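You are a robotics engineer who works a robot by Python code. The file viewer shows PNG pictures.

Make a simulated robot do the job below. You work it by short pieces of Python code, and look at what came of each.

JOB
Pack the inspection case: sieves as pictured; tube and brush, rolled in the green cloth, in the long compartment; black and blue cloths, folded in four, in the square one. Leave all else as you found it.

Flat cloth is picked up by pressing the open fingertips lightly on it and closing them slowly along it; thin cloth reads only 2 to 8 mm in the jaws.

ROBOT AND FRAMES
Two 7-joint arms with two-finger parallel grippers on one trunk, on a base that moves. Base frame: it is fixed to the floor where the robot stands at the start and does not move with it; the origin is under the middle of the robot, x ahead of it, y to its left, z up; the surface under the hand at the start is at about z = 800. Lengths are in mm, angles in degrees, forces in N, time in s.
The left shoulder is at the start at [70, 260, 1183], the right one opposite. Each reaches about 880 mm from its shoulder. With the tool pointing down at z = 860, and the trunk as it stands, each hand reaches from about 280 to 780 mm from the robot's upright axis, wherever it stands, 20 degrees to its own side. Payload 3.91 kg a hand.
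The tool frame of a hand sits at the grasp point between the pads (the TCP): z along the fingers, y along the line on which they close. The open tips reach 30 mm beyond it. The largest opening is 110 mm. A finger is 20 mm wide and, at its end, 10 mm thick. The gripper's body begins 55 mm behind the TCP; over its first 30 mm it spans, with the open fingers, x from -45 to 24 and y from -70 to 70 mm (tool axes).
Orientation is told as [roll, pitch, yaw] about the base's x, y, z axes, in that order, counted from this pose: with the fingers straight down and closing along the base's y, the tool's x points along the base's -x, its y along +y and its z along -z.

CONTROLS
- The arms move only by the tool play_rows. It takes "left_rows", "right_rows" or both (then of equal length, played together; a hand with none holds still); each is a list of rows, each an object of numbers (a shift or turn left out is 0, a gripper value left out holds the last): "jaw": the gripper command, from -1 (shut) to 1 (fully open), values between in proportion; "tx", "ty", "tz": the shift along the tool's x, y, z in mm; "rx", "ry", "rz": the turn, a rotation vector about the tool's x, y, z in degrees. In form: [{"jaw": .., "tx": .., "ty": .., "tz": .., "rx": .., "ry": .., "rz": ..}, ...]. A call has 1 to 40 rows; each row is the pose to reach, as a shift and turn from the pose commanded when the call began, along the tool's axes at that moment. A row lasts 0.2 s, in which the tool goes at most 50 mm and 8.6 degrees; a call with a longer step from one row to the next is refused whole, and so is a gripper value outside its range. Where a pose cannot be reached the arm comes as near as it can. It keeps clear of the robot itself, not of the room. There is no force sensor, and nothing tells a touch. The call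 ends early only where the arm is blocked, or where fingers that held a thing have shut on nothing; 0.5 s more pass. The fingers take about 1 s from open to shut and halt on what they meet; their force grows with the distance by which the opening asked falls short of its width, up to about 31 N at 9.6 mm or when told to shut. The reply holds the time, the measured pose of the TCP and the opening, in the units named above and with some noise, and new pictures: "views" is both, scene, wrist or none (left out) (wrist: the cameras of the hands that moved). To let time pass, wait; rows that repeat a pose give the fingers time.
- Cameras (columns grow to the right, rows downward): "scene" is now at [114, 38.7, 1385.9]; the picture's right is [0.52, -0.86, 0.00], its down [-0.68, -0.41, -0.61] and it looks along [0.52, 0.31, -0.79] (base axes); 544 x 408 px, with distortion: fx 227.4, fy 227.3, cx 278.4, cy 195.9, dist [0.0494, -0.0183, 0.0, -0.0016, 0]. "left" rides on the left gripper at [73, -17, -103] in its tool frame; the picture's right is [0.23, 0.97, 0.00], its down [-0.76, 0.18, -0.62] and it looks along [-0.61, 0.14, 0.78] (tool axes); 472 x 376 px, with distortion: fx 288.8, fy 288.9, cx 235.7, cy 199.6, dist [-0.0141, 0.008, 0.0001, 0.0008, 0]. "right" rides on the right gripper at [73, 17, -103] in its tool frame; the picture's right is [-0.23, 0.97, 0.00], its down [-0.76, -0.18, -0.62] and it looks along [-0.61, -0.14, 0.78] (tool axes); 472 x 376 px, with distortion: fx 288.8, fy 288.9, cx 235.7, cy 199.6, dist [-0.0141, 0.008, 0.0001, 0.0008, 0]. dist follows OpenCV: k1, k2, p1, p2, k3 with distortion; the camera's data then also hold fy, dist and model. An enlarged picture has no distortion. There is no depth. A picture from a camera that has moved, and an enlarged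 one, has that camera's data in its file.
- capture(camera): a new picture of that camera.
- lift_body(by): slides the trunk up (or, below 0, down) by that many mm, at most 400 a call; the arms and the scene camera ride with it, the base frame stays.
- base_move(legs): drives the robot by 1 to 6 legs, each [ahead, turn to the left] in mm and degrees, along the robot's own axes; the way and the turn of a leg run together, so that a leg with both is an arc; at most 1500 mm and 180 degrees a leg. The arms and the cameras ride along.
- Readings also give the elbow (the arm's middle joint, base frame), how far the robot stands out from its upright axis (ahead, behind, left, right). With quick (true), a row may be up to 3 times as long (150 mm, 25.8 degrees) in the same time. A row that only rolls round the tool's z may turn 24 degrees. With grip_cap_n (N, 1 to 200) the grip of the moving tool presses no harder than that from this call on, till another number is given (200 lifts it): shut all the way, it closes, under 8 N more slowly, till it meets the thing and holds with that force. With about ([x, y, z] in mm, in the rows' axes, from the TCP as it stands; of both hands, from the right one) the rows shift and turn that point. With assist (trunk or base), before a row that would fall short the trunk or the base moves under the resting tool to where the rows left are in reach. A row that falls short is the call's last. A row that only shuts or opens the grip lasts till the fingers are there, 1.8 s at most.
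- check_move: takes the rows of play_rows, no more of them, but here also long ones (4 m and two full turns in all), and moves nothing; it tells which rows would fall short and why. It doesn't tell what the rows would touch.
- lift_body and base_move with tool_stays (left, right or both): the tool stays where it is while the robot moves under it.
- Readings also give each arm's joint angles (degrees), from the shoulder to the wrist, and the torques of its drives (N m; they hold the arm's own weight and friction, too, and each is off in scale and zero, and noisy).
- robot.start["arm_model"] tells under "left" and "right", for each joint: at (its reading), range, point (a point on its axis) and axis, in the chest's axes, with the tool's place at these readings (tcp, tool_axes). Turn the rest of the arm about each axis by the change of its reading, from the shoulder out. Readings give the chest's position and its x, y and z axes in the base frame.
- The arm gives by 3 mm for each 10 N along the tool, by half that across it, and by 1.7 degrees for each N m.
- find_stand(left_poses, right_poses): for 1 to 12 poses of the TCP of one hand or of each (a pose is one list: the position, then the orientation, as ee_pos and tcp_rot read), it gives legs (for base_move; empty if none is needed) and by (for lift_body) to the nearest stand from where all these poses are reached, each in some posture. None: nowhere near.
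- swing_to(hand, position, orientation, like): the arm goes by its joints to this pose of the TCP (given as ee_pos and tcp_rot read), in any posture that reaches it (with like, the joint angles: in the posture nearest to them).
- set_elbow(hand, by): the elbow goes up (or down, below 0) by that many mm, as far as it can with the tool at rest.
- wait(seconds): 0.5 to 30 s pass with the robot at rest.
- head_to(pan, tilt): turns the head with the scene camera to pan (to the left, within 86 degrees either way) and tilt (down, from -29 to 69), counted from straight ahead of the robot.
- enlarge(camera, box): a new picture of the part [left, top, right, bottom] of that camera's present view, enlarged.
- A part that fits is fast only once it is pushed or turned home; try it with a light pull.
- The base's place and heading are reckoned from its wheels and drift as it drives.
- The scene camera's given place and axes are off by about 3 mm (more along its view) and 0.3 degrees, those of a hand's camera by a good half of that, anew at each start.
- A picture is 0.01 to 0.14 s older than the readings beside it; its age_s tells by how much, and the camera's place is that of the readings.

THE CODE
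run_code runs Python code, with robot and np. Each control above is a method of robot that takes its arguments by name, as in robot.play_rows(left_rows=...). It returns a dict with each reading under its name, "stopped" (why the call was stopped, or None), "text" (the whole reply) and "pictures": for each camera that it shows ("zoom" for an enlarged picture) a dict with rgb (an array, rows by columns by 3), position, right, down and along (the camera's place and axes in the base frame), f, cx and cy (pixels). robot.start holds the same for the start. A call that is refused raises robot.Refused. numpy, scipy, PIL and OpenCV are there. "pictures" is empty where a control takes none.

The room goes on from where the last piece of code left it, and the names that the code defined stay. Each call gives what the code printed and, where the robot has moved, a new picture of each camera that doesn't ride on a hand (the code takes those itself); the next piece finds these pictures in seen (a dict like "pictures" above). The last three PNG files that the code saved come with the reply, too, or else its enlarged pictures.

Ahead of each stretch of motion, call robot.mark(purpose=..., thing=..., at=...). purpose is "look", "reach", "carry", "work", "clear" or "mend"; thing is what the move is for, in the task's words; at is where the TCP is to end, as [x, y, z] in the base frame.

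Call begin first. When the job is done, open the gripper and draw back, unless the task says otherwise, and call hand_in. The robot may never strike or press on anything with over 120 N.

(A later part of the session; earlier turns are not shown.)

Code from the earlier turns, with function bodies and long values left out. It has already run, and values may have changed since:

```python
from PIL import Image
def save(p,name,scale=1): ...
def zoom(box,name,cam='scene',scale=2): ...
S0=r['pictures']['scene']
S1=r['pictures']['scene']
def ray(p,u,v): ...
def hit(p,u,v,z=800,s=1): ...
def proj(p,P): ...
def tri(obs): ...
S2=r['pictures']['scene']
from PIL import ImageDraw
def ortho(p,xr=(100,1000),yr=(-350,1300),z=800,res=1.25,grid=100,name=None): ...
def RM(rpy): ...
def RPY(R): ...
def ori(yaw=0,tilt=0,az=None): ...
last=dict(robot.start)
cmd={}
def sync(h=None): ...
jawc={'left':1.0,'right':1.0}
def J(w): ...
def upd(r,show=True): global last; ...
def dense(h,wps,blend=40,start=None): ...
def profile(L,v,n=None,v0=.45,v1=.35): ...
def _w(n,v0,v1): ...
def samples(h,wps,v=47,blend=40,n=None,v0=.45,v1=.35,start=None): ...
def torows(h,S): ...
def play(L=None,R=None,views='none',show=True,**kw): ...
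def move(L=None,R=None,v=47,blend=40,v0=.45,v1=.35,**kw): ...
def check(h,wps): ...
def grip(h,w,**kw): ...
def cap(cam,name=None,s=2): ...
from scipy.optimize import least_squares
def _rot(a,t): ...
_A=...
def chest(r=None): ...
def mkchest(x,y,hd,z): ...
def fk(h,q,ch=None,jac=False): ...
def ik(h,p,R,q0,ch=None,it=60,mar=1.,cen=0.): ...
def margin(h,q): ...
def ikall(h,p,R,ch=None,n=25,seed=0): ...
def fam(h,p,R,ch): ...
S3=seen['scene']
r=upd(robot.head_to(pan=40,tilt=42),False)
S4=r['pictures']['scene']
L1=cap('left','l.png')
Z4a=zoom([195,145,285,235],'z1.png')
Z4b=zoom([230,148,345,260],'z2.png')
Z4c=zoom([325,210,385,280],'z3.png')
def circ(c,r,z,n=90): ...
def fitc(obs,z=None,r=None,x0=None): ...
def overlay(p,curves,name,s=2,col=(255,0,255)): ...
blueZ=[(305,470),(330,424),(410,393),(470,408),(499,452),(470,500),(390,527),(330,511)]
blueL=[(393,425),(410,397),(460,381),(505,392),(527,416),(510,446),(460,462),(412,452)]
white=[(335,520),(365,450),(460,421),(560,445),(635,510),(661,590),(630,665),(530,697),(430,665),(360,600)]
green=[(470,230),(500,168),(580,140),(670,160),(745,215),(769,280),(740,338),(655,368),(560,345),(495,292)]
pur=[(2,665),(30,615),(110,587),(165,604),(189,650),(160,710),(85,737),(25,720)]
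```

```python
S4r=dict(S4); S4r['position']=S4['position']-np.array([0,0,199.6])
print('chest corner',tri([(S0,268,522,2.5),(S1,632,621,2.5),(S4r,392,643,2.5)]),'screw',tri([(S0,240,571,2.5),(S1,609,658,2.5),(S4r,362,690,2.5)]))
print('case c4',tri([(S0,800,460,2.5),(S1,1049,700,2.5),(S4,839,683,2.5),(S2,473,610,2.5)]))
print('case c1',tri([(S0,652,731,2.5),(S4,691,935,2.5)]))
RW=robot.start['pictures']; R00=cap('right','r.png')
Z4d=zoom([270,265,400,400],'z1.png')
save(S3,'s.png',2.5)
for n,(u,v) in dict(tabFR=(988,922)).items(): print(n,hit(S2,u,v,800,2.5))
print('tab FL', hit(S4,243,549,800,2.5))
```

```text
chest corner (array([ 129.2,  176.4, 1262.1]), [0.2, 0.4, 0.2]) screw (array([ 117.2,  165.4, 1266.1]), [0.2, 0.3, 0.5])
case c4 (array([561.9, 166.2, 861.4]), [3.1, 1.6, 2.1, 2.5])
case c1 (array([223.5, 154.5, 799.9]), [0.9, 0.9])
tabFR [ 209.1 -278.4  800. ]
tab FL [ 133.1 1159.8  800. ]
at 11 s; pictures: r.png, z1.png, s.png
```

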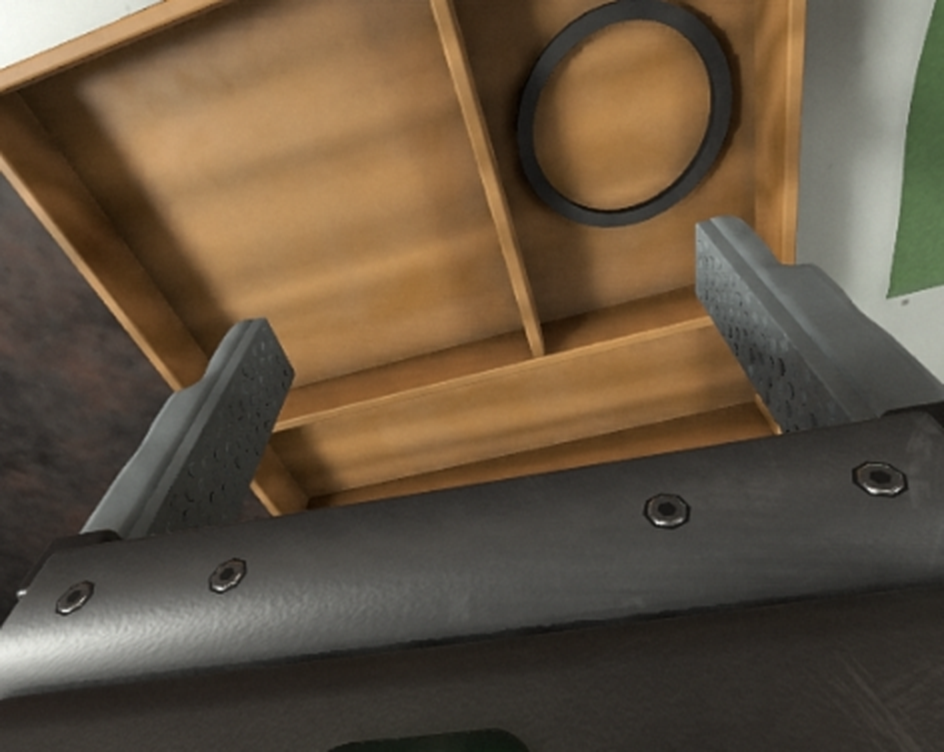

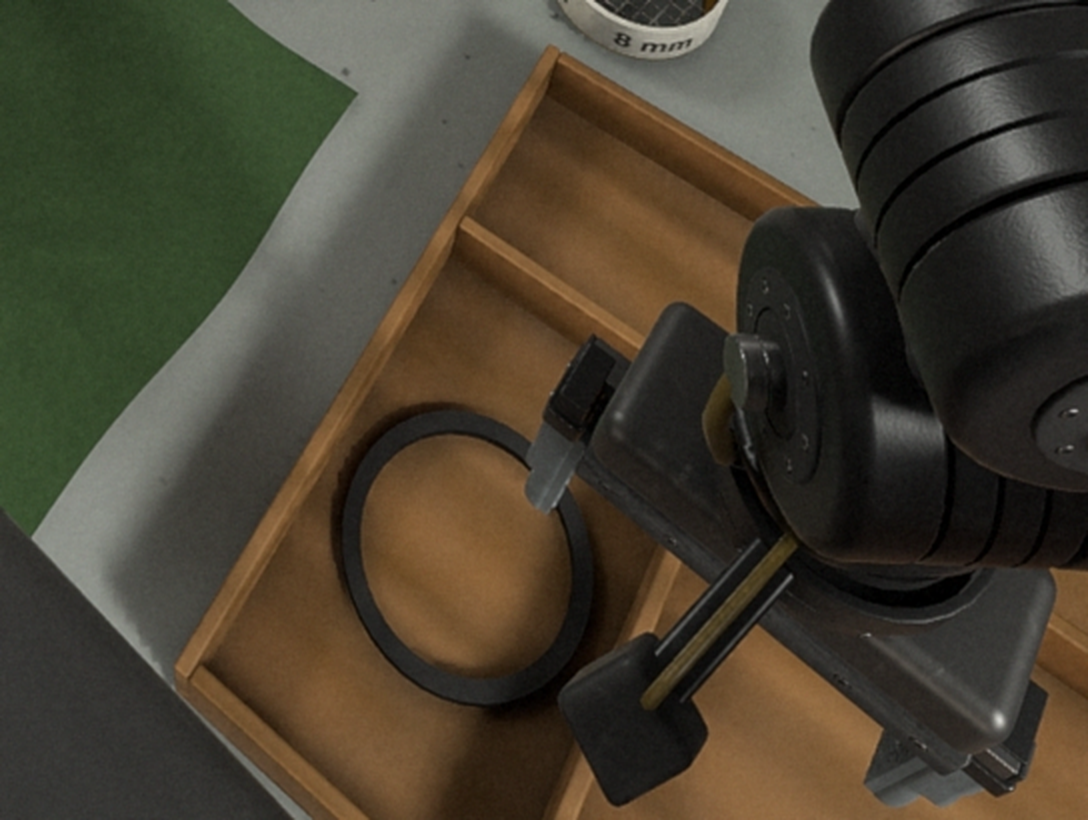

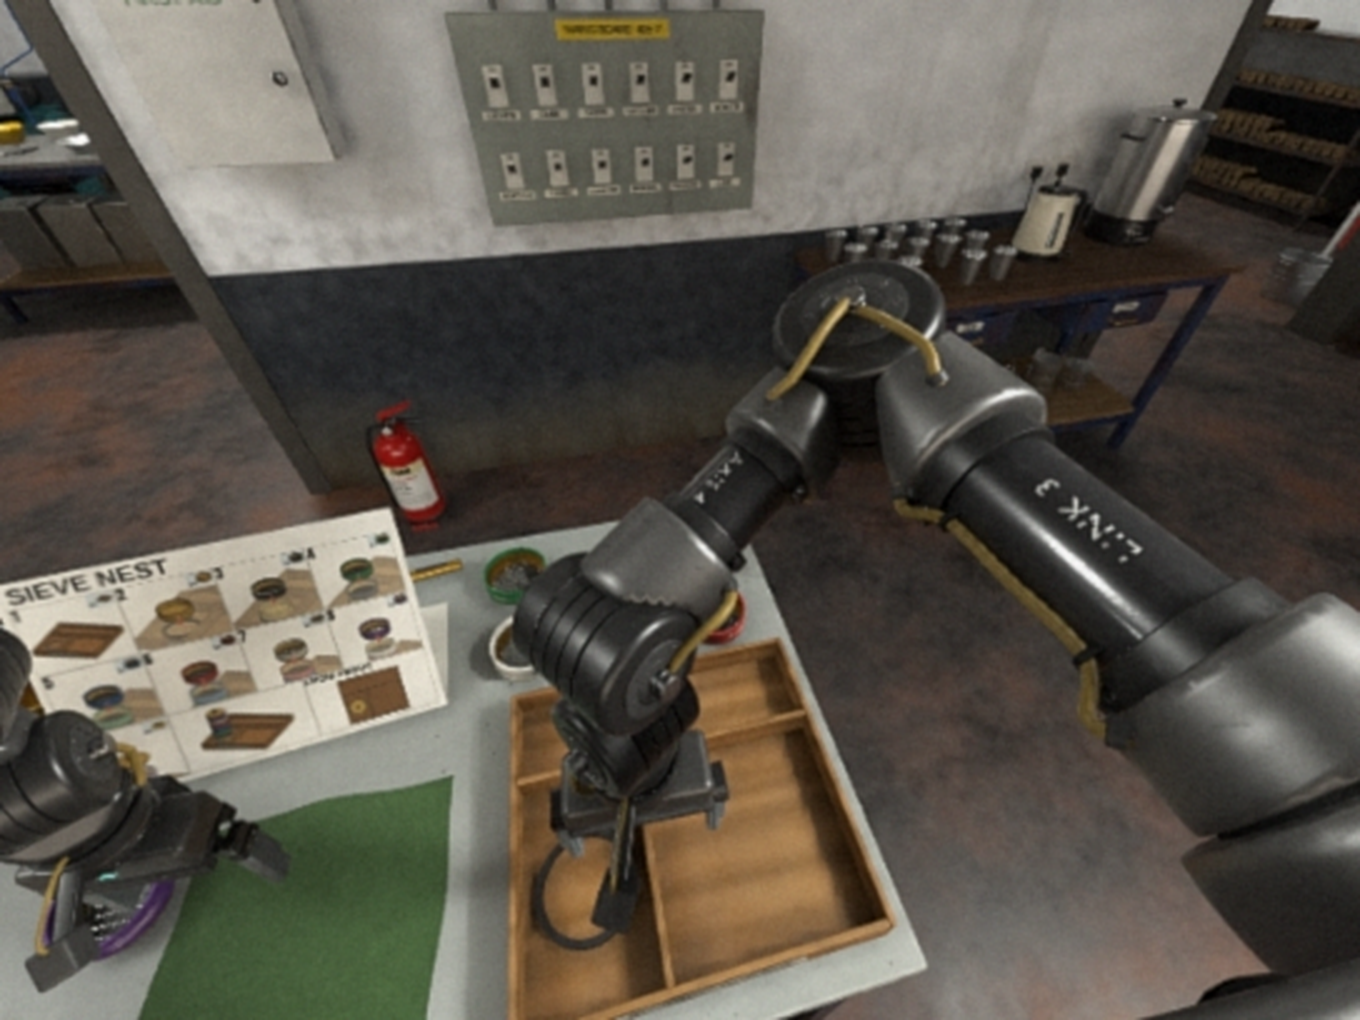

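```python
ringR=[(517,125),(530,70),(570,24),(690,10),(725,50),(734,92),(722,150),(680,200),(610,226),(550,205),(523,165)]
ringZ=[(342,530),(352,468),(390,424),(445,409),(510,427),(592,570),(590,620),(560,672),(485,706),(420,685),(365,620)]
print('ring outer',fitc([(R00,2,ringR),(Z4d,2,ringZ)],x0=812))
for z in (808,815): print(z,fitc([(R00,2,ringR)],z=z),fitc([(Z4d,2,ringZ)],z=z))
inR=[(533,125),(545,75),(580,36),(635,19),(685,35),(712,85),(700,145),(665,188),(610,210),(560,192)]
inZ=[(361,530),(372,478),(405,444),(450,434),(505,450),(572,570),(567,625),(535,665),(485,679),(430,662),(380,605)]
for z in (808,815): print('in',z,fitc([(R00,2,inR)],z=z),fitc([(Z4d,2,inZ)],z=z))
print('c3',tri([(S0,1160,594,2.5),(S2,797,551,2.5),(S3,781,640,2.5)]))
print('c2',tri([(S0,1144,1010,2.5),(S2,951,868,2.5),(S3,894,930,2.5)]))
print('c4',tri([(S0,799,459,2.5),(Z4d,552,46,2),(S2,473,610,2.5),(S3,511,697,2.5)]))
print('T',tri([(S0,893,592,2.5),(R00,538,355,2)]))
print('divL',tri([(S0,764,536,2.5),(Z4d,464,222,2),(S2,480,705,2.5),(S3,518,783,2.5)]))
print('green corner',tri([(S0,709,495,2.5),(Z4d,357,94,2),(R00,888,298,2)]))
for z in (845,850):
  print(z,[hit(p,u,v,z,s)[:2] for p,u,v,s in ((Z4d,552,46,2),(Z4d,176,668,2),(Z4d,464,222,2),(S3,781,640,2.5),(S3,894,930,2.5),(S3,805,714,2.5),(S3,672,985,2.5),(R00,538,355,2))])
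print(fitc([(S2,2.5,[(680,520),(690,499),(718,492),(745,503),(755,523),(742,543),(715,548),(690,540)])],z=842))
```

```text
ring outer (array([341.8,  78.7, 811.2,  58.9]), 0.91)
808 (array([341.7,  79.2, 808. ,  59.5]), 0.46) (array([343.6,  78.9, 808. ,  59.2]), 0.8)
815 (array([339.7,  77.9, 815. ,  58.3]), 0.46) (array([341.6,  78.7, 815. ,  58.6]), 0.8)
in 808 (array([340.2,  77.6, 808. ,  49.4]), 0.45) (array([342.9,  78.1, 808. ,  49.5]), 0.96)
in 815 (array([338.3,  76.3, 815. ,  48.4]), 0.44) (array([340.9,  77.9, 815. ,  49. ]), 0.95)
c3 (array([ 597.3, -227.3,  847.6]), [2.1, 1.7, 1.0])
c2 (array([ 238.2, -242.3,  856.6]), [0.8, 1.4, 0.8])
c4 (array([571.7, 169.1, 852.1]), [2.1, 0.9, 1.3, 0.6])
T (array([448. ,   8.5, 862.8]), [0.7, 0.7])
divL (array([467.9, 159.2, 821.5]), [0.9, 0.8, 1.4, 0.5])
green corner (array([499.7, 252.3, 799.8]), [0.7, 1.3, 1.0])
845 [array([575.5, 171. ]), array([215.5, 149. ]), array([456.4, 155.9]), array([ 597.8, -228.3]), array([ 239.1, -245.4]), array([ 479.5, -227.4]), array([236.6,  -8.6]), array([459.7,   8.6])]
850 [array([572.4, 170.2]), array([214.9, 148.4]), array([454.1, 155.3]), array([ 594.8, -226.8]), array([ 238.4, -243.9]), array([ 477.2, -226. ]), array([235.9,  -8.7]), array([456.2,   8.7])]
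(array([ 679. , -139.8,  842. ,   54. ]), 1.41)
at 11 s; pictures: none, as the robot has not moved
```

```python
import time
CARD=np.array([[607,274,800],[545,692,800],[753,295,1064],[697,717,1062],[797,302,800],[735,720,800.]])
_e=(CARD[1]-CARD[0])/np.linalg.norm(CARD[1]-CARD[0]); _n=np.array([_e[1],-_e[0],0])
def d_card(P):
    Q=P-CARD[0]; a=Q@_e; b=Q@_n; c=Q[:,2]
    da=np.maximum(np.maximum(-a,a-424),0)
    T=np.array([[0,0],[148,264],[192,0.]]); X=np.c_[b,c]; d=np.full(len(P),1e9); ins=np.ones(len(P),bool)
    for i in range(3):
        A,B=T[i],T[(i+1)%3]; v=B-A; t=np.clip((X-A)@v/(v@v),0,1); d=np.minimum(d,np.linalg.norm(X-A-t[:,None]*v,axis=1)); ins&=(v[0]*(X-A)[:,1]-v[1]*(X-A)[:,0])<0
    d[ins]=0; return np.hypot(d,da)
RING=np.array([341.,78.])
def d_stack(P,top): return np.hypot(np.maximum(np.linalg.norm(P[:,:2]-RING,axis=1)-53,0),np.maximum(P[:,2]-top,0))
_body=np.array([[x,y,z] for x in (-37,16) for y in (-62,-30,0,30,62) for z in (-63,-100)])
def spheres(h,q,ch):
    p,R,pts=fk(h,q,ch); P=[];r=[]
    for A,B,rad,n in ((pts[1],pts[3],62,8),(pts[3],pts[4],54,6),(pts[4],pts[5],56,3),(pts[5],p-125*R[:,2],48,3)):
        for t in np.linspace(0,1,n): P.append(A+t*(B-A)); r.append(rad)
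    na=len(P)
    for b in _body: P.append(p+R@b); r.append(9)
    P.append(p+R@np.array([78,-17 if h=='left' else 17,-112])); r.append(30)
    return np.array(P),np.array(r,float),na
def clear(h,q,ch,top=None):
    P,r,na=spheres(h,q,ch); out=dict(card=(d_card(P)-r).min())
    if top: out['stack']=(d_stack(P[:na],top)-r[:na]).min(); out['stackH']=(d_stack(P[na:],top)-r[na:]).min()
    on=(P[:,0]>185-0.053*P[:,1]-r); out['low']=((P[:,2]-r)[on]-850).min() if on.any() else 99
    Q=(P[9:]-ch[0])@ch[1]; dd=np.linalg.norm(np.maximum(np.c_[np.abs(Q[:,0])-132,np.abs(Q[:,1])-185,Q[:,2]-80],0),axis=1); out['chest']=(dd-r[9:]).min()
    return out
SE={'left':[np.array([80,30,-120,70,-55,10,0.]),np.array([80,5,-135,30,-35,30,0.]),np.array([40,15,-20,60,-10,-80,0.])]}
SE['right']=SE['left']
def best(h,p,R,ch,top=None,seeds=(0,1)):
    b=(-1e9,None,None)
    if np.linalg.norm(p-190*R[:,2]-(ch[0]+ch[1]@np.array([70,260 if h=='left' else -260,0])))>694: return b
    for i in seeds:
        q0=SE[h][i].copy(); 
        _,Rq,_=fk(h,q0,ch); M=Rq.T@R; sg=np.sign(_A[h]['ax'][6]@_A[h]['R'][:,2]); q0[6]=np.clip(sg*np.degrees(np.arctan2(M[1,0]-M[0,1],M[0,0]+M[1,1])),-170,170)
        q,e=ik(h,p,R,q0,ch,it=45,cen=1)
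        if e>1: continue
        c=clear(h,q,ch,top); sc=min(margin(h,q).min(),c['card']/1.5,c['chest']/1.5,c.get('stack',99)/1.5,c['low']+15,c.get('stackH',99))
        if sc>b[0]: b=(sc,q,c)
    return b
def pinch(c,zrim,az,t,flip,s,depth=18):
    R=ori(az+(180 if flip else 0),t,az); tip=np.array([c[0],c[1],zrim-depth])-s*50.3*R[:,1]
    return tip-30*R[:,2],R
PARTS=dict(pan=(727,822),black=(795,-165),green=(811,183),blue=(588,800),red=(679,-140),white=(668,158),purple=(421,592))
def shoulder(h,ch): return ch[0]+ch[1]@np.array([70,260 if h=='left' else -260,0])
def azto(h,ch,c): d=np.array(c[:2])-shoulder(h,ch)[:2]; return np.degrees(np.arctan2(d[1],d[0]))
def planpart(h,name,ch,tilts=(0,15,25,35),chp=None,flips=(1,)):
    chp=chp or ch; lvl=list(PARTS).index(name); zr=848+32*lvl; res=[]
    for t in tilts:
      for f in flips:
        for s in (1,-1):
            a0=azto(h,ch,PARTS[name]); b1=max([best(h,*pinch(PARTS[name],842,a0+da,t,f,s),ch,zr-32 if lvl else None)+(a0+da,) for da in ((-20,0,20) if t else (-90,-45,0,45,90))],key=lambda b:b[0])
            if b1[1] is None: continue
            a0=azto(h,chp,RING); b2=max([min([best(h,*pinch(RING,zr+dz,a0+da,t,f,s),chp,zr-32 if lvl else None) for dz in (0,40)],key=lambda b:b[0])+(a0+da,) for da in (-70,-35,0,35,70)],key=lambda b:b[0])
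            res.append((round(min(b1[0],b2[0])),t,f,s,round(b1[3]),round(b2[3]),round(b1[0]),round(b2[0])))
    return sorted(res,reverse=True)[:2]
t0=time.time()
for z in (1200,1280):
    ch=mkchest(-15,380,0,z); print(z,'pan',planpart('left','pan',ch),time.time()-t0)
    ch=mkchest(-15,380,25,z); print(z,'black',planpart('right','black',ch),time.time()-t0)
```

```text
1200 pan [(3, 35, 1, 1, 15, -63, 35, 3), (-6, 35, 1, -1, -5, -98, -6, 2)] 1.626002550125122
1200 black [(-1000000000, 35, 1, 1, -8, -98, 35, -1000000000), (-1000000000, 35, 1, -1, -28, -98, 35, -1000000000)] 3.2352781295776367
1280 pan [(5, 35, 1, 1, 15, -63, 35, 5), (-6, 35, 1, -1, -5, -98, -6, 4)] 4.645457744598389
1280 black [(7, 35, 1, -1, -48, 42, 35, 7), (4, 25, 1, -1, -48, 42, 22, 4)] 5.603231906890869
at 11 s; pictures: none, as the robot has not moved
```

```python
def table(h,ch,c,zr,top,tilts=(0,15,30),das=(-135,-90,-45,0,45,90,135,180)):
    a0=azto(h,ch,c)
    for t in tilts:
        for f in ((0,1) if t else (0,)):
            for s in (1,-1):
                row=[]
                for da in das:
                    b=best(h,*pinch(c,zr,a0+da,t,f,s),ch,top,seeds=(0,2)); row.append('  . ' if b[1] is None else f'{b[0]:3.0f}'+('B' if b[1][5]<-55 else 'A'))
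                print(f'  t{t} f{f} s{s:2d}',' '.join(row))
for z in (1250,1400):
    for zr in (880,1060):
        ch=mkchest(-15,380,20,z); print('right ring trunk',z,'zr',zr,'az',round(azto('right',ch,RING))); table('right',ch,RING,zr,zr-32)
for z in (1250,1400):
    for zr in (850,1060):
        ch=mkchest(-15,380,0,z); print('left ring trunk',z,'zr',zr,'az',round(azto('left',ch,RING))); table('left',ch,RING,zr,zr-32)
```

```text
right ring trunk 1250 zr 880 az -22
  t0 f0 s 1   .    .    .    .    4A   6A   4A   . 
  t0 f0 s-1   4A   6A   4A   .    .    .    .    . 
  t15 f0 s 1   1A   .    .    .    1A   8A  12A   9A
  t15 f0 s-1   7A   8A   .    .    .    .    2A   9A
  t15 f1 s 1   7A   8A   .    .    .    .    2A   . 
  t15 f1 s-1   1A   .    .    .    1A   8A  12A   . 
  t30 f0 s 1  13A   .    .    .    1A  14A  22A  17A
  t30 f0 s-1   8A   6A   .    .    .    .   13A  11A
  t30 f1 s 1   8A   6A   .    .    .    .    9A   8A
  t30 f1 s-1  10A   .    .    .    1A  14A  18A   . 
right ring trunk 1250 zr 1060 az -22
  t0 f0 s 1   .    .    .    .    .    .    .    . 
  t0 f0 s-1   .    .    .    .    .    .    .    . 
  t15 f0 s 1   .    .    .    .    .    .    .    . 
  t15 f0 s-1   .    .    .    .    .    .    .    . 
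  t15 f1 s 1   .    .    .    .    .    .    .    . 
  t15 f1 s-1   .    .    .    .    .    .    .    . 
  t30 f0 s 1   .    .    .    .    .    1A   5A   5A
  t30 f0 s-1   .    .    .    .    .    .    .    . 
  t30 f1 s 1   .    .    .    .    .    .    .    . 
  t30 f1 s-1   .    .    .    .    .    1A   5A   . 
right ring trunk 1400 zr 880 az -22
  t0 f0 s 1  18A  16A  17A  14A  26A  28A  26A  22A
  t0 f0 s-1  26A  28A  26A   9B  18A  16A  17A  22A
  t15 f0 s 1  21A  16A  15B  17B  23A  29A  33A  30A
  t15 f0 s-1  23A  18A  16A  17B  14B  17A  24A  31A
  t15 f1 s 1  23A  18A  16A  17B  15B  17A   6A  14A
  t15 f1 s-1  20A  15A  15B  17B  24A  29A  15A   1A
  t30 f0 s 1  18A  12A  14B  17B  25A  35A  42A  28A
  t30 f0 s-1  17A  12A  10B  14B  17A  24A  34A  30A
  t30 f1 s 1  16A  12A  10B  17B  17A  24A   1A  19A
  t30 f1 s-1  17A  12A  13B  17B  25A  35A   8A   9A
right ring trunk 1400 zr 1060 az -22
  t0 f0 s 1   .    .    .    .    .    2A   .    . 
  t0 f0 s-1   .    2A   .    .    .    .    .    . 
  t15 f0 s 1   .    .    .    .    .    5A   9A   6A
  t15 f0 s-1   4A   4A   .    .    .    .    .    5A
  t15 f1 s 1   4A   4A   .    .    .    .    .    1A
  t15 f1 s-1   .    .    .    .    .    5A   9A   . 
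  t30 f0 s 1   9A   .    .    .    .   10A  19A  15A
  t30 f0 s-1   6A   5A   .    .    .    .    9A   6A
  t30 f1 s 1   6A   5A   .    .    .    .    9A   5A
  t30 f1 s-1   8A   .    .    .    .   10A  19A   . 
left ring trunk 1250 zr 850 az -63
  t0 f0 s 1   .    .    .    .    .    .    .    . 
  t0 f0 s-1   .    .    .    .    .    .    .    . 
  t15 f0 s 1   .    .    .    .    .    .    .    . 
  t15 f0 s-1   .    .    .    .    .    .    .    . 
  t15 f1 s 1   .    .    .    .    .    .    .    . 
  t15 f1 s-1   .    .    .    .    .    .    .    . 
  t30 f0 s 1   .    .    1A   .    .    .    .    . 
  t30 f0 s-1   .    .    .    2A   .    .    .    . 
  t30 f1 s 1   .    .    .    2A   .    .    .    . 
  t30 f1 s-1   .    .    1A   .    .    .    .    . 
left ring trunk 1250 zr 1060 az -63
  t0 f0 s 1   .    .    .    .    .    .    .    . 
  t0 f0 s-1   .    .    .    .    .    .    .    . 
  t15 f0 s 1   .    .    .    .    .    .    .    . 
  t15 f0 s-1   .    .    .    .    .    .    .    . 
  t15 f1 s 1   .    .    .    .    .    .    .    . 
  t15 f1 s-1   .    .    .    .    .    .    .    . 
  t30 f0 s 1   .    .    .    .    .    .    .    . 
  t30 f0 s-1   .    .    .    .    .    .    .    . 
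  t30 f1 s 1   .    .    .    .    .    .    .    . 
  t30 f1 s-1   .    .    .    .    .    .    .    . 
left ring trunk 1400 zr 850 az -63
  t0 f0 s 1   .    .    .    .    .    .    .    . 
  t0 f0 s-1   .    .    .    .    .    .    .    . 
  t15 f0 s 1   .    .    .    .    .    .    .    . 
  t15 f0 s-1   .    .    .    .    .    .    .    . 
  t15 f1 s 1   .    .    .    .    .    .    .    . 
  t15 f1 s-1   .    .    .    .    .    .    .    . 
  t30 f0 s 1   .    .    .    .    .    .    .    . 
  t30 f0 s-1   .    .    .    2A   .    .    .    . 
  t30 f1 s 1   .    .    .    2A   .    .    .    . 
  t30 f1 s-1   .    .    .    .    .    .    .    . 
left ring trunk 1400 zr 1060 az -63
  t0 f0 s 1   .    .    .    .    .    .    .    . 
  t0 f0 s-1   .    .    .    .    .    .    .    . 
  t15 f0 s 1   .    .    .    .    .    .    .    . 
  t15 f0 s-1   .    .    .    .    .    .    .    . 
  t15 f1 s 1   .    .    .    .    .    .    .    . 
  t15 f1 s-1   .    .    .    .    .    .    .    . 
  t30 f0 s 1   .    .    .    .    .    .    .    . 
  t30 f0 s-1   .    .    .    .    .    .    .    . 
  t30 f1 s 1   .    .    .    .    .    .    .    . 
  t30 f1 s-1   .    .    .    .    .    .    .    .
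at 11 s; pictures: none, as the robot has not moved
```

```python
def planpart(h,name,ch,tilts=(0,15,25,35),chp=None,flips=(0,1),top=2):
    chp=chp or ch; lvl=list(PARTS).index(name); zr=848+32*lvl; res=[]
    for t in tilts:
      for f in (flips if t else (0,)):
        for s in (1,-1):
            a0=azto(h,ch,PARTS[name]); b1=max([best(h,*pinch(PARTS[name],842,a0+da,t,f,s),ch,zr-32 if lvl else None,seeds=(0,))+(a0+da,) for da in ((-25,0,25,50) if t else (-135,-90,-45,0,45,90,135,180))],key=lambda b:b[0])
            if b1[1] is None: continue
            a0=azto(h,chp,RING); b2=max([min([best(h,*pinch(RING,zr+dz,a0+da,t,f,s),chp,zr-32 if lvl else None,seeds=(0,)) for dz in (0,40)],key=lambda b:b[0])+(a0+da,) for da in (45,90,135,180)],key=lambda b:b[0])
            res.append((round(max(-99,min(b1[0],b2[0]))),t,f,s,round(b1[3]),round(b2[3]),round(b1[0]),round(max(-99,b2[0]))))
    return sorted(res,reverse=True)[:top]
t0=time.time()
for st in ((-20,400,45),(-22,450,40)):
    for name,zs in (('pan',(1200,1280)),('black',(1200,1280)),('green',(1280,1380)),('blue',(1280,1380)),('red',(1380,)),('purple',(1400,))):
        for z in zs:
            print(st,name,z,planpart('right',name,mkchest(*st,z)),round(time.time()-t0))
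```

```text
(-20, 400, 45) pan 1200 [(11, 35, 0, -1, 47, 124, 11, 14), (1, 35, 1, 1, 47, 79, 11, 1)] 1
(-20, 400, 45) pan 1280 [(-17, 35, 0, 1, 22, 124, -17, 25), (-26, 35, 1, 1, 72, 79, -26, 9)] 1
(-20, 400, 45) black 1200 [(12, 35, 1, -1, -62, 79, 34, 12), (11, 35, 0, -1, 13, 124, 15, 11)] 2
(-20, 400, 45) black 1280 [(10, 25, 0, -1, 13, 124, 29, 10), (9, 25, 1, -1, -62, 79, 32, 9)] 3
(-20, 400, 45) green 1280 [(22, 35, 0, 1, 17, 124, 31, 22), (15, 35, 0, -1, 42, 124, 20, 15)] 4
(-20, 400, 45) green 1380 [(27, 35, 0, 1, 17, 124, 31, 27), (25, 25, 0, 1, 17, 124, 46, 25)] 6
(-20, 400, 45) blue 1280 [(13, 35, 0, -1, 55, 124, 27, 13), (12, 25, 0, -1, 55, 124, 32, 12)] 7
(-20, 400, 45) blue 1380 [(14, 25, 0, -1, 55, 79, 23, 14), (13, 25, 1, 1, 55, 79, 23, 13)] 9
(-20, 400, 45) red 1380 [(15, 35, 0, 1, -66, 124, 15, 24), (14, 25, 0, 1, -66, 124, 14, 18)] 10
(-20, 400, 45) purple 1400 [(21, 35, 0, 1, 33, 124, 31, 21), (15, 35, 0, -1, 58, 124, 31, 15)] 11
(-22, 450, 40) pan 1200 [(14, 35, 0, -1, 45, 123, 14, 16), (3, 35, 1, 1, 45, 78, 13, 3)] 12
(-22, 450, 40) pan 1280 [(5, 35, 0, -1, 45, 123, 11, 5), (1, 35, 1, 1, 45, 78, 13, 1)] 13
(-22, 450, 40) black 1200 [(13, 35, 0, -1, 12, 123, 31, 13), (11, 25, 1, -1, -63, 33, 16, 11)] 13
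(-22, 450, 40) black 1280 [(7, 35, 1, -1, -63, 78, 22, 7), (7, 35, 0, 1, -38, 123, 7, 28)] 14
(-22, 450, 40) green 1280 [(26, 35, 0, 1, 15, 123, 31, 26), (21, 25, 0, 1, 15, 123, 49, 21)] 15
(-22, 450, 40) green 1380 [(29, 35, 0, 1, 15, 123, 31, 29), (29, 25, 0, 1, 15, 123, 36, 29)] 17
(-22, 450, 40) blue 1280 [(15, 35, 0, -1, 52, 123, 29, 15), (11, 25, 0, -1, 52, 123, 30, 11)] 18
(-22, 450, 40) blue 1380 [(7, 25, 0, -1, 52, 123, 26, 7), (7, 15, 0, -1, 102, 123, 24, 7)] 19
(-22, 450, 40) red 1380 [(18, 15, 1, -1, -67, 78, 36, 18), (16, 15, 0, 1, -67, 78, 16, 17)] 20
(-22, 450, 40) purple 1400 [(25, 35, 0, 1, 28, 123, 31, 25), (21, 25, 0, 1, 78, 123, 45, 21)] 22
at 11 s; pictures: none, as the robot has not moved
```

```python
def pinchv(c,zrim,phi,s,depth=18):
    "vertical pinch at rim azimuth phi; sieve centre on the tool's s*y side"
    yaw=phi+180-90 if s==1 else phi-90
    return pinch(c,zrim,yaw,0,0,s,depth)
def show(h,p,R,ch,top=None):
    b=best(h,p,R,ch,top,seeds=(0,))
    if b[1] is None: return 'none'
    return f"yaw{RPY(R)[2]:.0f} sc{b[0]:.0f} q{np.round(b[1]).astype(int)} el{np.round(fk(h,b[1],ch)[2][3]).astype(int)} "+str({k:round(v) for k,v in b[2].items()})
for z in (1330,1383):
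  for s in (1,-1):
    for phi in (90,135,180): print('pick',z,s,phi,show('right',*pinchv(PARTS['pan'],842,phi,s),mkchest(-28,620,93,z)))
for s in (1,-1):
    for phi in (0,-30,180): print('place',s,phi,show('right',*pinchv(RING,850,phi,s),mkchest(-18,390,42,1383)))
def drive(st,legs):
    x,y,h=st; out=[]
    for d,t in legs:
        for i in range(50):
            h+=t/100; x+=d/50*np.cos(np.radians(h)); y+=d/50*np.sin(np.radians(h)); h+=t/100; out.append((x,y,h))
        print('  ->',round(x),round(y),round(h))
    return np.array(out)
drive((0.8,1.7,0),[(-230,0),(0,52),(660,41)])
print(hit(S1,45,468,0,2.5),hit(S1,5,722,0,2.5),hit(S3,320,492,0,2.5))
```

```text
pick 1330 1 90 yaw180 sc44 q[  46   87 -103   67  -35   17   -8] el[ 603  754 1291] {'card': 85, 'low': 58, 'chest': 419}
pick 1330 1 135 yaw-135 sc40 q[  47   91 -104   79  -33   10  -49] el[ 606  736 1307] {'card': 60, 'low': 58, 'chest': 416}
pick 1330 1 180 yaw-90 sc35 q[  44   94 -107   85  -27    7  -92] el[ 608  718 1322] {'card': 52, 'low': 58, 'chest': 414}
pick 1330 -1 90 none
pick 1330 -1 135 none
pick 1330 -1 180 yaw90 sc2 q[  44   94 -107   86  -27    7   88] el[ 608  718 1322] {'card': 3, 'low': 58, 'chest': 414}
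pick 1383 1 90 yaw180 sc46 q[  37   79 -101   58  -27   20   -5] el[ 591  777 1300] {'card': 85, 'low': 58, 'chest': 411}
pick 1383 1 135 yaw-135 sc40 q[  36   83 -102   71  -25   12  -46] el[ 598  762 1319] {'card': 60, 'low': 58, 'chest': 410}
pick 1383 1 180 yaw-90 sc35 q[  32   86 -103   78  -19    9  -89] el[ 602  746 1333] {'card': 52, 'low': 58, 'chest': 410}
pick 1383 -1 90 yaw0 sc1 q[  62   77 -142   60  -11   23 -171] el[ 588  803 1312] {'card': 83, 'low': 58, 'chest': 409}
pick 1383 -1 135 none
pick 1383 -1 180 yaw90 sc2 q[  32   86 -103   78  -19    9   91] el[ 602  746 1333] {'card': 3, 'low': 58, 'chest': 410}
place 1 0 yaw90 sc26 q[  20   87 -104  118   -6  -30   46] el[ 467  -30 1333] {'card': 244, 'low': 66, 'chest': 243}
place 1 -30 yaw60 sc28 q[  16   88 -105  116    0  -28   73] el[ 463  -35 1340] {'card': 285, 'low': 66, 'chest': 256}
place 1 180 yaw-90 sc19 q[   1   80 -106  125   20  -43 -149] el[ 450  -35 1290] {'card': 327, 'low': 66, 'chest': 177}
place -1 0 yaw-90 sc26 q[  20   87 -105  118   -6  -30 -134] el[ 467  -30 1333] {'card': 255, 'low': 66, 'chest': 246}
place -1 -30 yaw-120 sc28 q[  16   88 -105  116    0  -28 -107] el[ 463  -35 1340] {'card': 256, 'low': 66, 'chest': 262}
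place -1 180 yaw90 sc19 q[   0   80 -105  125   20  -43   31] el[ 449  -35 1290] {'card': 316, 'low': 66, 'chest': 175}
  -> -229 2 0
  -> -229 2 52
  -> -35 618 93
[-1193.7  2897.3     0. ] [-1036.7  1602.8     0. ] [2139.3 1199.6    0. ]
at 11 s; pictures: none, as the robot has not moved
```

```python
wl=[([320,380,1040],ori(-60))]; wr=[([330,-150,1040],ori(100),30)]
print(check('left',wl),check('right',wr))
robot.mark(purpose='reach',thing='pan of the sieve nest',at=[330,-150,1040])
move(L=wl,R=wr)
R1=cap('right','r.png'); L2=cap('left','l.png')
```

```text
every row is in reach right hand would fall short: row 1 (row 1: joint 7 at its end (1 is at the shoulder); short by 102.0 mm and 68.0 degrees; another posture of the arm reaches the last pose; with assist the robot looks for a place from which the rows are in reach)
t 13.5 stopped None
  left [325.5, 600.9, 1027.6] [8.5, -5.7, -21.5] w 109.9 elb [76.0, 639.0, 1369.0] q [98.9, 93.5, -119.1, 111.9, -64.8, -16.0, 84.8]
  right [320.4, -47.0, 1050.6] [0.1, -0.1, 30.0] w 82.1 elb [435.0, -190.0, 1463.0] q [105.1, -6.8, -124.5, 128.6, -51.9, -9.0, -172.4]
  chest [0.3, 0.1, 1383.3] base [0.8, 1.7, -0.0]
at 14 s; pictures: scene, r.png, l.png
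```

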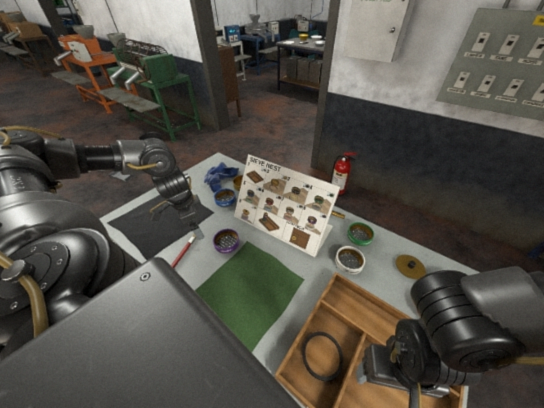

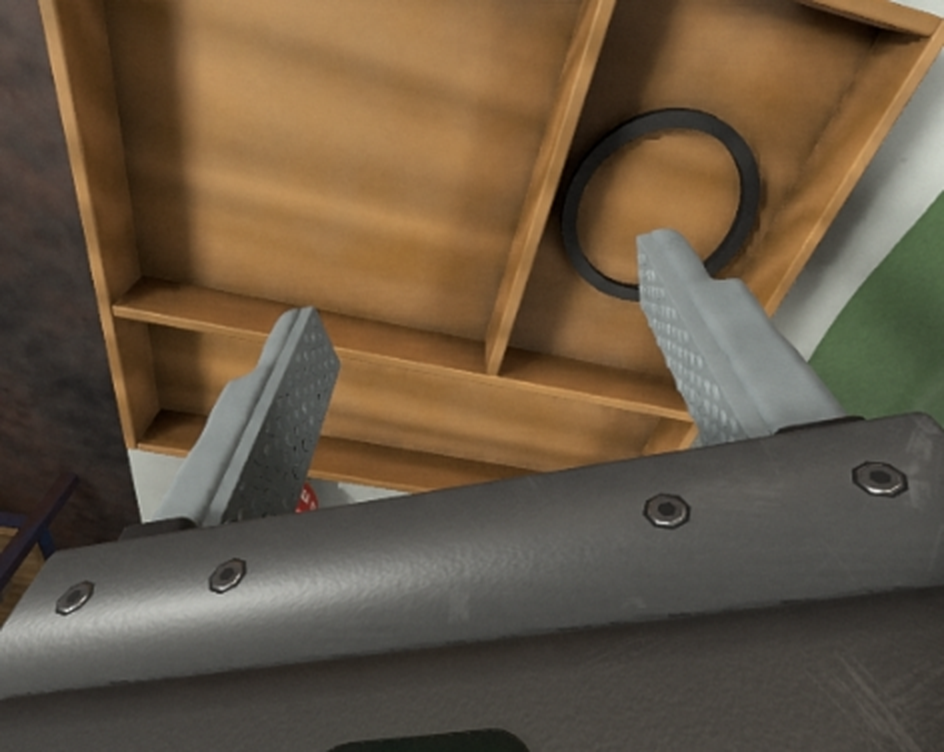

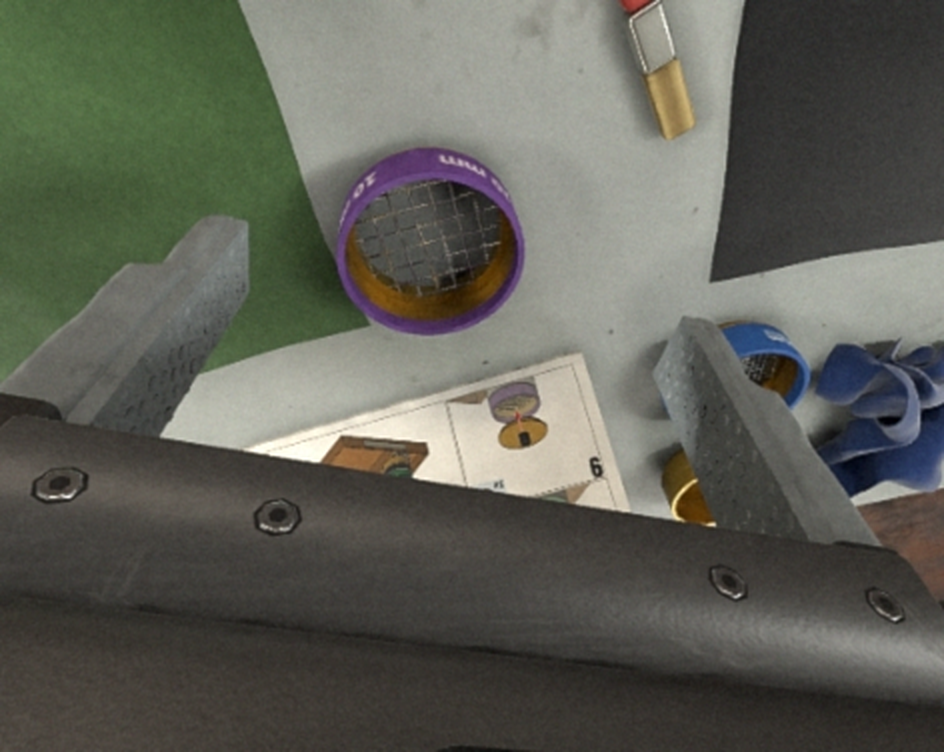

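```python
sync(); jawc['right']=J(last['right_width'])
def play(L=None,R=None,views='none',show=True,chk=True,**kw):
    n=max(len(L or []),len(R or []))
    SS={h:S+[S[-1]]*(n-len(S)) for h,S in (('left',L),('right',R)) if S}
    if chk and not kw.get('assist'):
        idx=np.unique(np.round(np.linspace(0,n-1,min(n,40))).astype(int))
        t=robot.check_move(**{h+'_rows':torows(h,[S[i] for i in idx]) for h,S in SS.items()})['text']
        if 'fall short' in t: raise RuntimeError('NOT MOVED: '+t)
    for a in range(0,n,40):
        r=robot.play_rows(views=views if a+40>=n else 'none',**{h+'_rows':torows(h,S[a:a+40]) for h,S in SS.items()},**kw)
        for h,S in SS.items():
            e=S[a:a+40][-1]; cmd[h]=(e[0].copy(),e[1].copy()); jawc[h]=e[2]
        upd(r,show and a+40>=n)
        err=max(np.linalg.norm(np.array(r[h+'_ee_pos'])-cmd[h][0]) for h in SS)
        if r['stopped'] or err>12 or 'short' in r['text']:
            print(r['text']); sync(); raise RuntimeError(f"ended off its aim: {r['stopped']} err {err:.1f}")
    return r
def swing(h,p,R,like=None):
    kw=dict(like=[float(x) for x in like]) if like is not None else {}
    r=upd(robot.swing_to(hand=h,position=[float(x) for x in p],orientation=[float(x) for x in RPY(R)],**kw)); sync(h); return r
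ringR1=[(561,215),(575,165),(620,122),(672,108),(722,120),(752,160),(760,200),(745,250),(620,298),(580,270)]
print(fitc([(R00,2,ringR),(R1,2,ringR1)],x0=812))
print('T',tri([(R1,494,374,2),(R00,538,355,2)]),'floor',tri([(R1,487,341,2),(R00,524,330,2)]))
print('black cloth corner',tri([(L1,452,303,2),(L2,710,282,2)]),'card',tri([(L1,314,339,2),(L2,582,353,2)]))
p=np.array([200,-520,1080.]); R=ori(95); b=best('right',p,R,chest(),seeds=(0,)); print(show('right',p,R,chest()))
```

```text
(array([339.6,  78.3, 812.6,  59. ]), 1.37)
T (array([451.2,   8.8, 856.6]), [0.4, 0.4]) floor (array([444.9,   2.5, 832.5]), [1.6, 1.6])
black cloth corner (array([496.2, 776.1, 800.5]), [0.1, 0.1]) card (array([541. , 684.8, 801.5]), [0.4, 0.4])
yaw95 sc5 q[ 42 107 -68 139 -64 -10  27] el[  23 -631 1452] {'card': 870, 'low': 284, 'chest': 286}
at 14 s; pictures: none, as the robot has not moved
```

```python
legs=[(-230,0),(0,52),(660,41)]; tr=drive((0.8,1.7,0),legs)
for p in ([200,-520,1000],[250,-540,1020],[300,-500,1000],[330,-450,1000],[260,-580,1040]):
    p=np.array(p,float); b=best('right',p,ori(100),chest(),seeds=(0,))
    print(p,np.round(b[1]),round(b[0]),min(clear('right',b[1],mkchest(*s,1383))['card'] for s in tr[::3]))
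```

```text
-> -229 2 0
  -> -229 2 52
  -> -35 618 93
[ 200. -520. 1000.] [  63.   99. -101.  131.  -57.  -20.   15.] 13 98.81650408966718
[ 250. -540. 1020.] [ 69.  96. -96. 124. -66. -13.  16.] 18 84.87060388609942
[ 300. -500. 1000.] [  77.   84. -105.  122.  -67.  -15.   25.] 17 100.19177151286488
[ 330. -450. 1000.] [  83.   75. -111.  124.  -68.  -17.   37.] 16 138.45663230906948
[ 260. -580. 1040.] [ 67.  98. -89. 118. -69.  -7.   9.] 15 72.74812558686055
at 14 s; pictures: none, as the robot has not moved
```

```python
robot.mark(purpose='reach',thing='pan of the sieve nest',at=[280,-510,1020])
p=np.array([280,-510,1020.]); b=best('right',p,ori(100),chest(),seeds=(0,))
swing('right',p,ori(100),b[1])
R2=cap('right','r.png')
move(L=[([320,380,1020],ori(-60))])
```

```text
t 18.0 stopped None
  left [325.9, 600.8, 1028.1] [8.6, -5.7, -21.5] w 109.9 elb [77.0, 639.0, 1369.0] q [99.4, 93.4, -119.6, 111.8, -64.8, -16.0, 84.8]
  right [279.6, -510.0, 1020.4] [0.0, -0.2, 100.0] w 82.1 elb [102.0, -638.0, 1370.0] q [77.7, 89.4, -101.8, 125.6, -69.9, -13.6, 23.7]
  chest [0.2, -0.0, 1383.6] base [0.8, 1.7, -0.0]
t 19.9 stopped None
  left [320.2, 380.5, 1020.9] [-0.2, -0.1, -60.2] w 109.9 elb [261.0, 588.0, 1380.0] q [94.6, 63.8, -123.5, 135.5, -66.9, -18.8, 97.0]
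  right [279.8, -510.1, 1020.2] [0.0, -0.2, 100.1] w 82.1 elb [102.0, -638.0, 1369.0] q [77.4, 89.5, -101.2, 125.7, -70.3, -13.5, 23.8]
  chest [0.2, -0.2, 1381.9] base [0.8, 1.7, -0.0]
at 20 s; pictures: scene, r.png
```

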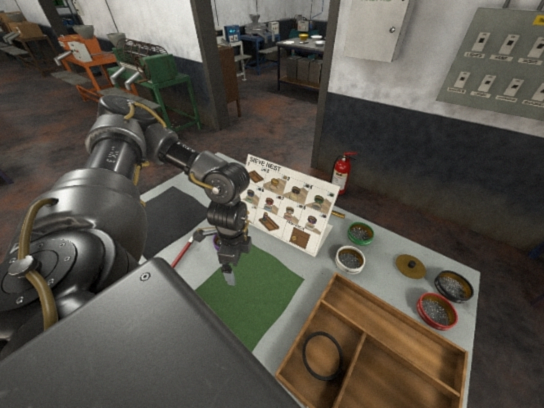

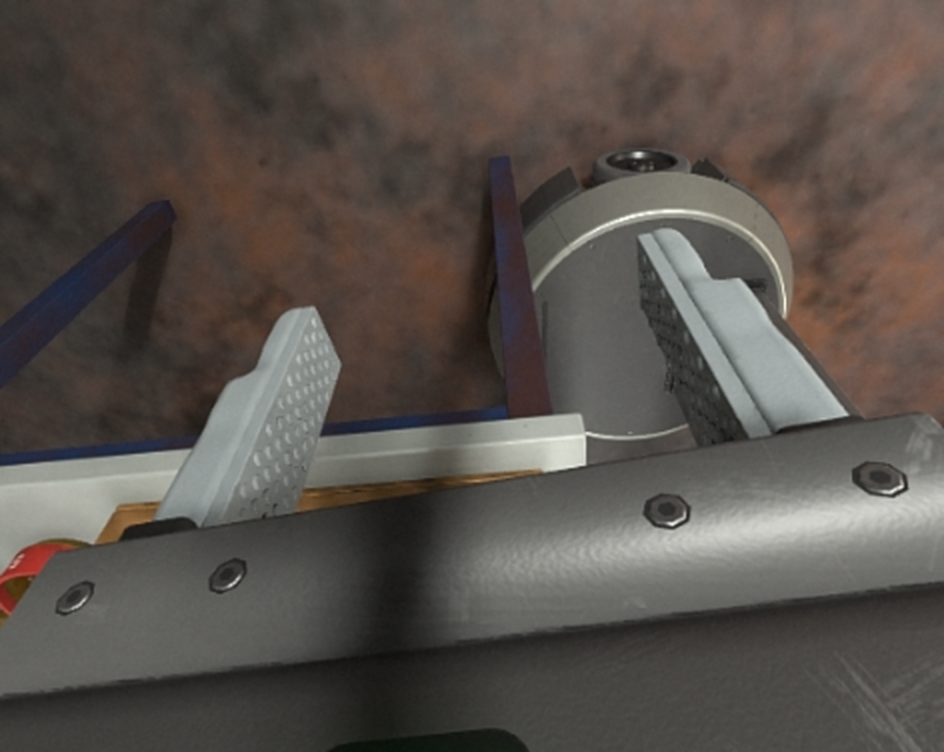

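```python
S5=seen['scene']
Zb=zoom([230,60,472,250],'z1.png',cam='right')
Z5=zoom([385,240,490,340],'z2.png')
print('leg',hit(R2,499,157,0,2),hit(R2,168,203,0,2))
for z in (200,250,300): print(z,fitc([(R2,2,[(530,290),(570,245),(610,220),(660,210),(720,218),(765,250),(787,295),(600,437),(650,435)])],z=z))
```

```text
leg [ 238.5 -260.2    0. ] [ 889.8 -209.6    0. ]
200 (array([-25.2,  30.5, 200. , 251.8]), 2.25)
250 (array([ -8.9,  -2.8, 250. , 238.1]), 2.13)
300 (array([  7.4, -36.1, 300. , 224.5]), 2.01)
at 20 s; pictures: z1.png, z2.png
```

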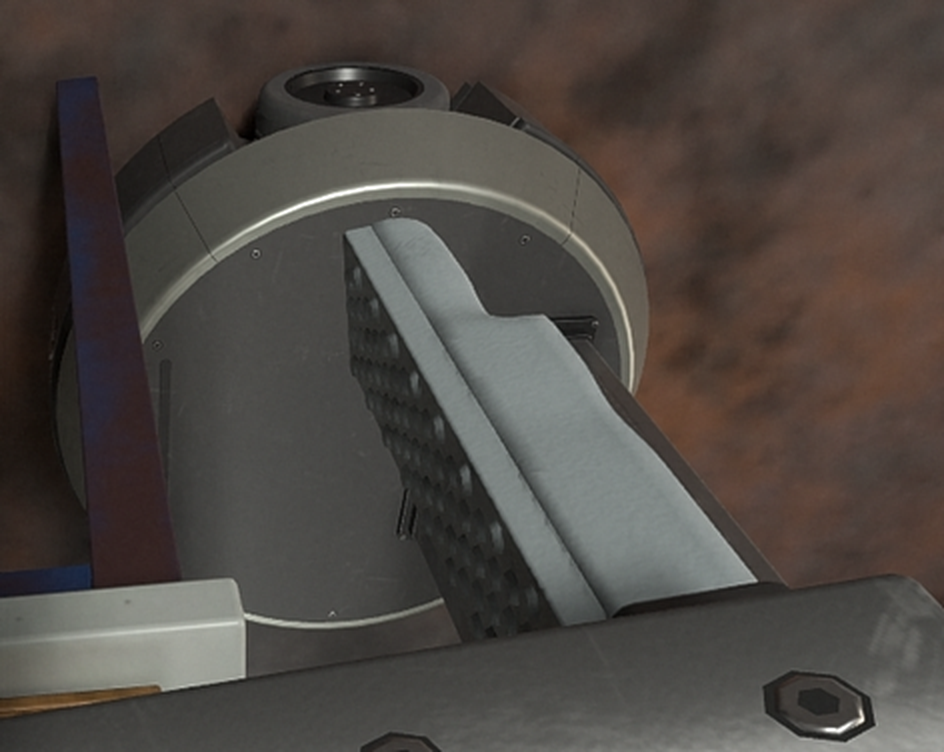

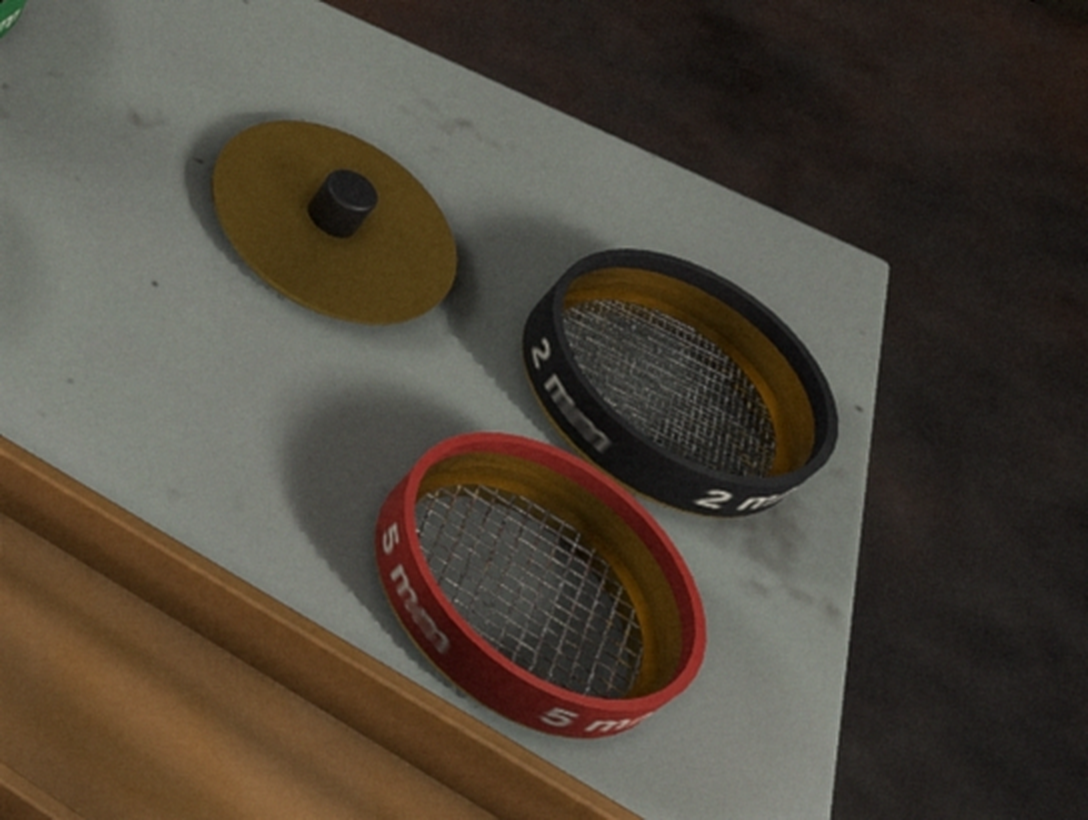

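```python
grip('right',28,show=False)
R2=cap('right','r.png'); Zb=zoom([230,60,472,250],'z1.png',cam='right')
print('black',fitc([(Z5,2,[(554,300),(575,265),(625,250),(700,266),(780,320),(825,378),(837,425),(822,467),(765,487),(690,468),(610,410),(565,350)])],z=842))
print('red',fitc([(Z5,2,[(408,490),(430,450),(490,433),(570,452),(650,512),(695,575),(706,630),(680,685),(605,710),(520,675),(445,600),(412,535)])],z=842))
lidp=[(213,180),(235,136),(285,120),(350,135),(415,180),(450,228),(457,265),(435,308),(372,324),(300,300),(235,242)]
for z in (808,814): print('lid',fitc([(Z5,2,lidp)],z=z))
for z in (830,836,842): print('knob',fitc([(Z5,2,[(326,183),(345,170),(370,181),(378,198),(360,210),(335,202)])],z=z))
```

```text
black (array([ 802. , -161.3,  842. ,   51.6]), 0.49)
red (array([ 675. , -137.1,  842. ,   51.7]), 0.72)
lid (array([804.6, -27.5, 808. ,  52.4]), 0.4)
lid (array([799.3, -26.9, 814. ,  52. ]), 0.4)
knob (array([805.7, -27.4, 830. ,  11. ]), 0.49)
knob (array([800.3, -26.8, 836. ,  11. ]), 0.48)
knob (array([794.9, -26.1, 842. ,  10.9]), 0.48)
at 21 s; pictures: scene, r.png, z1.png
```

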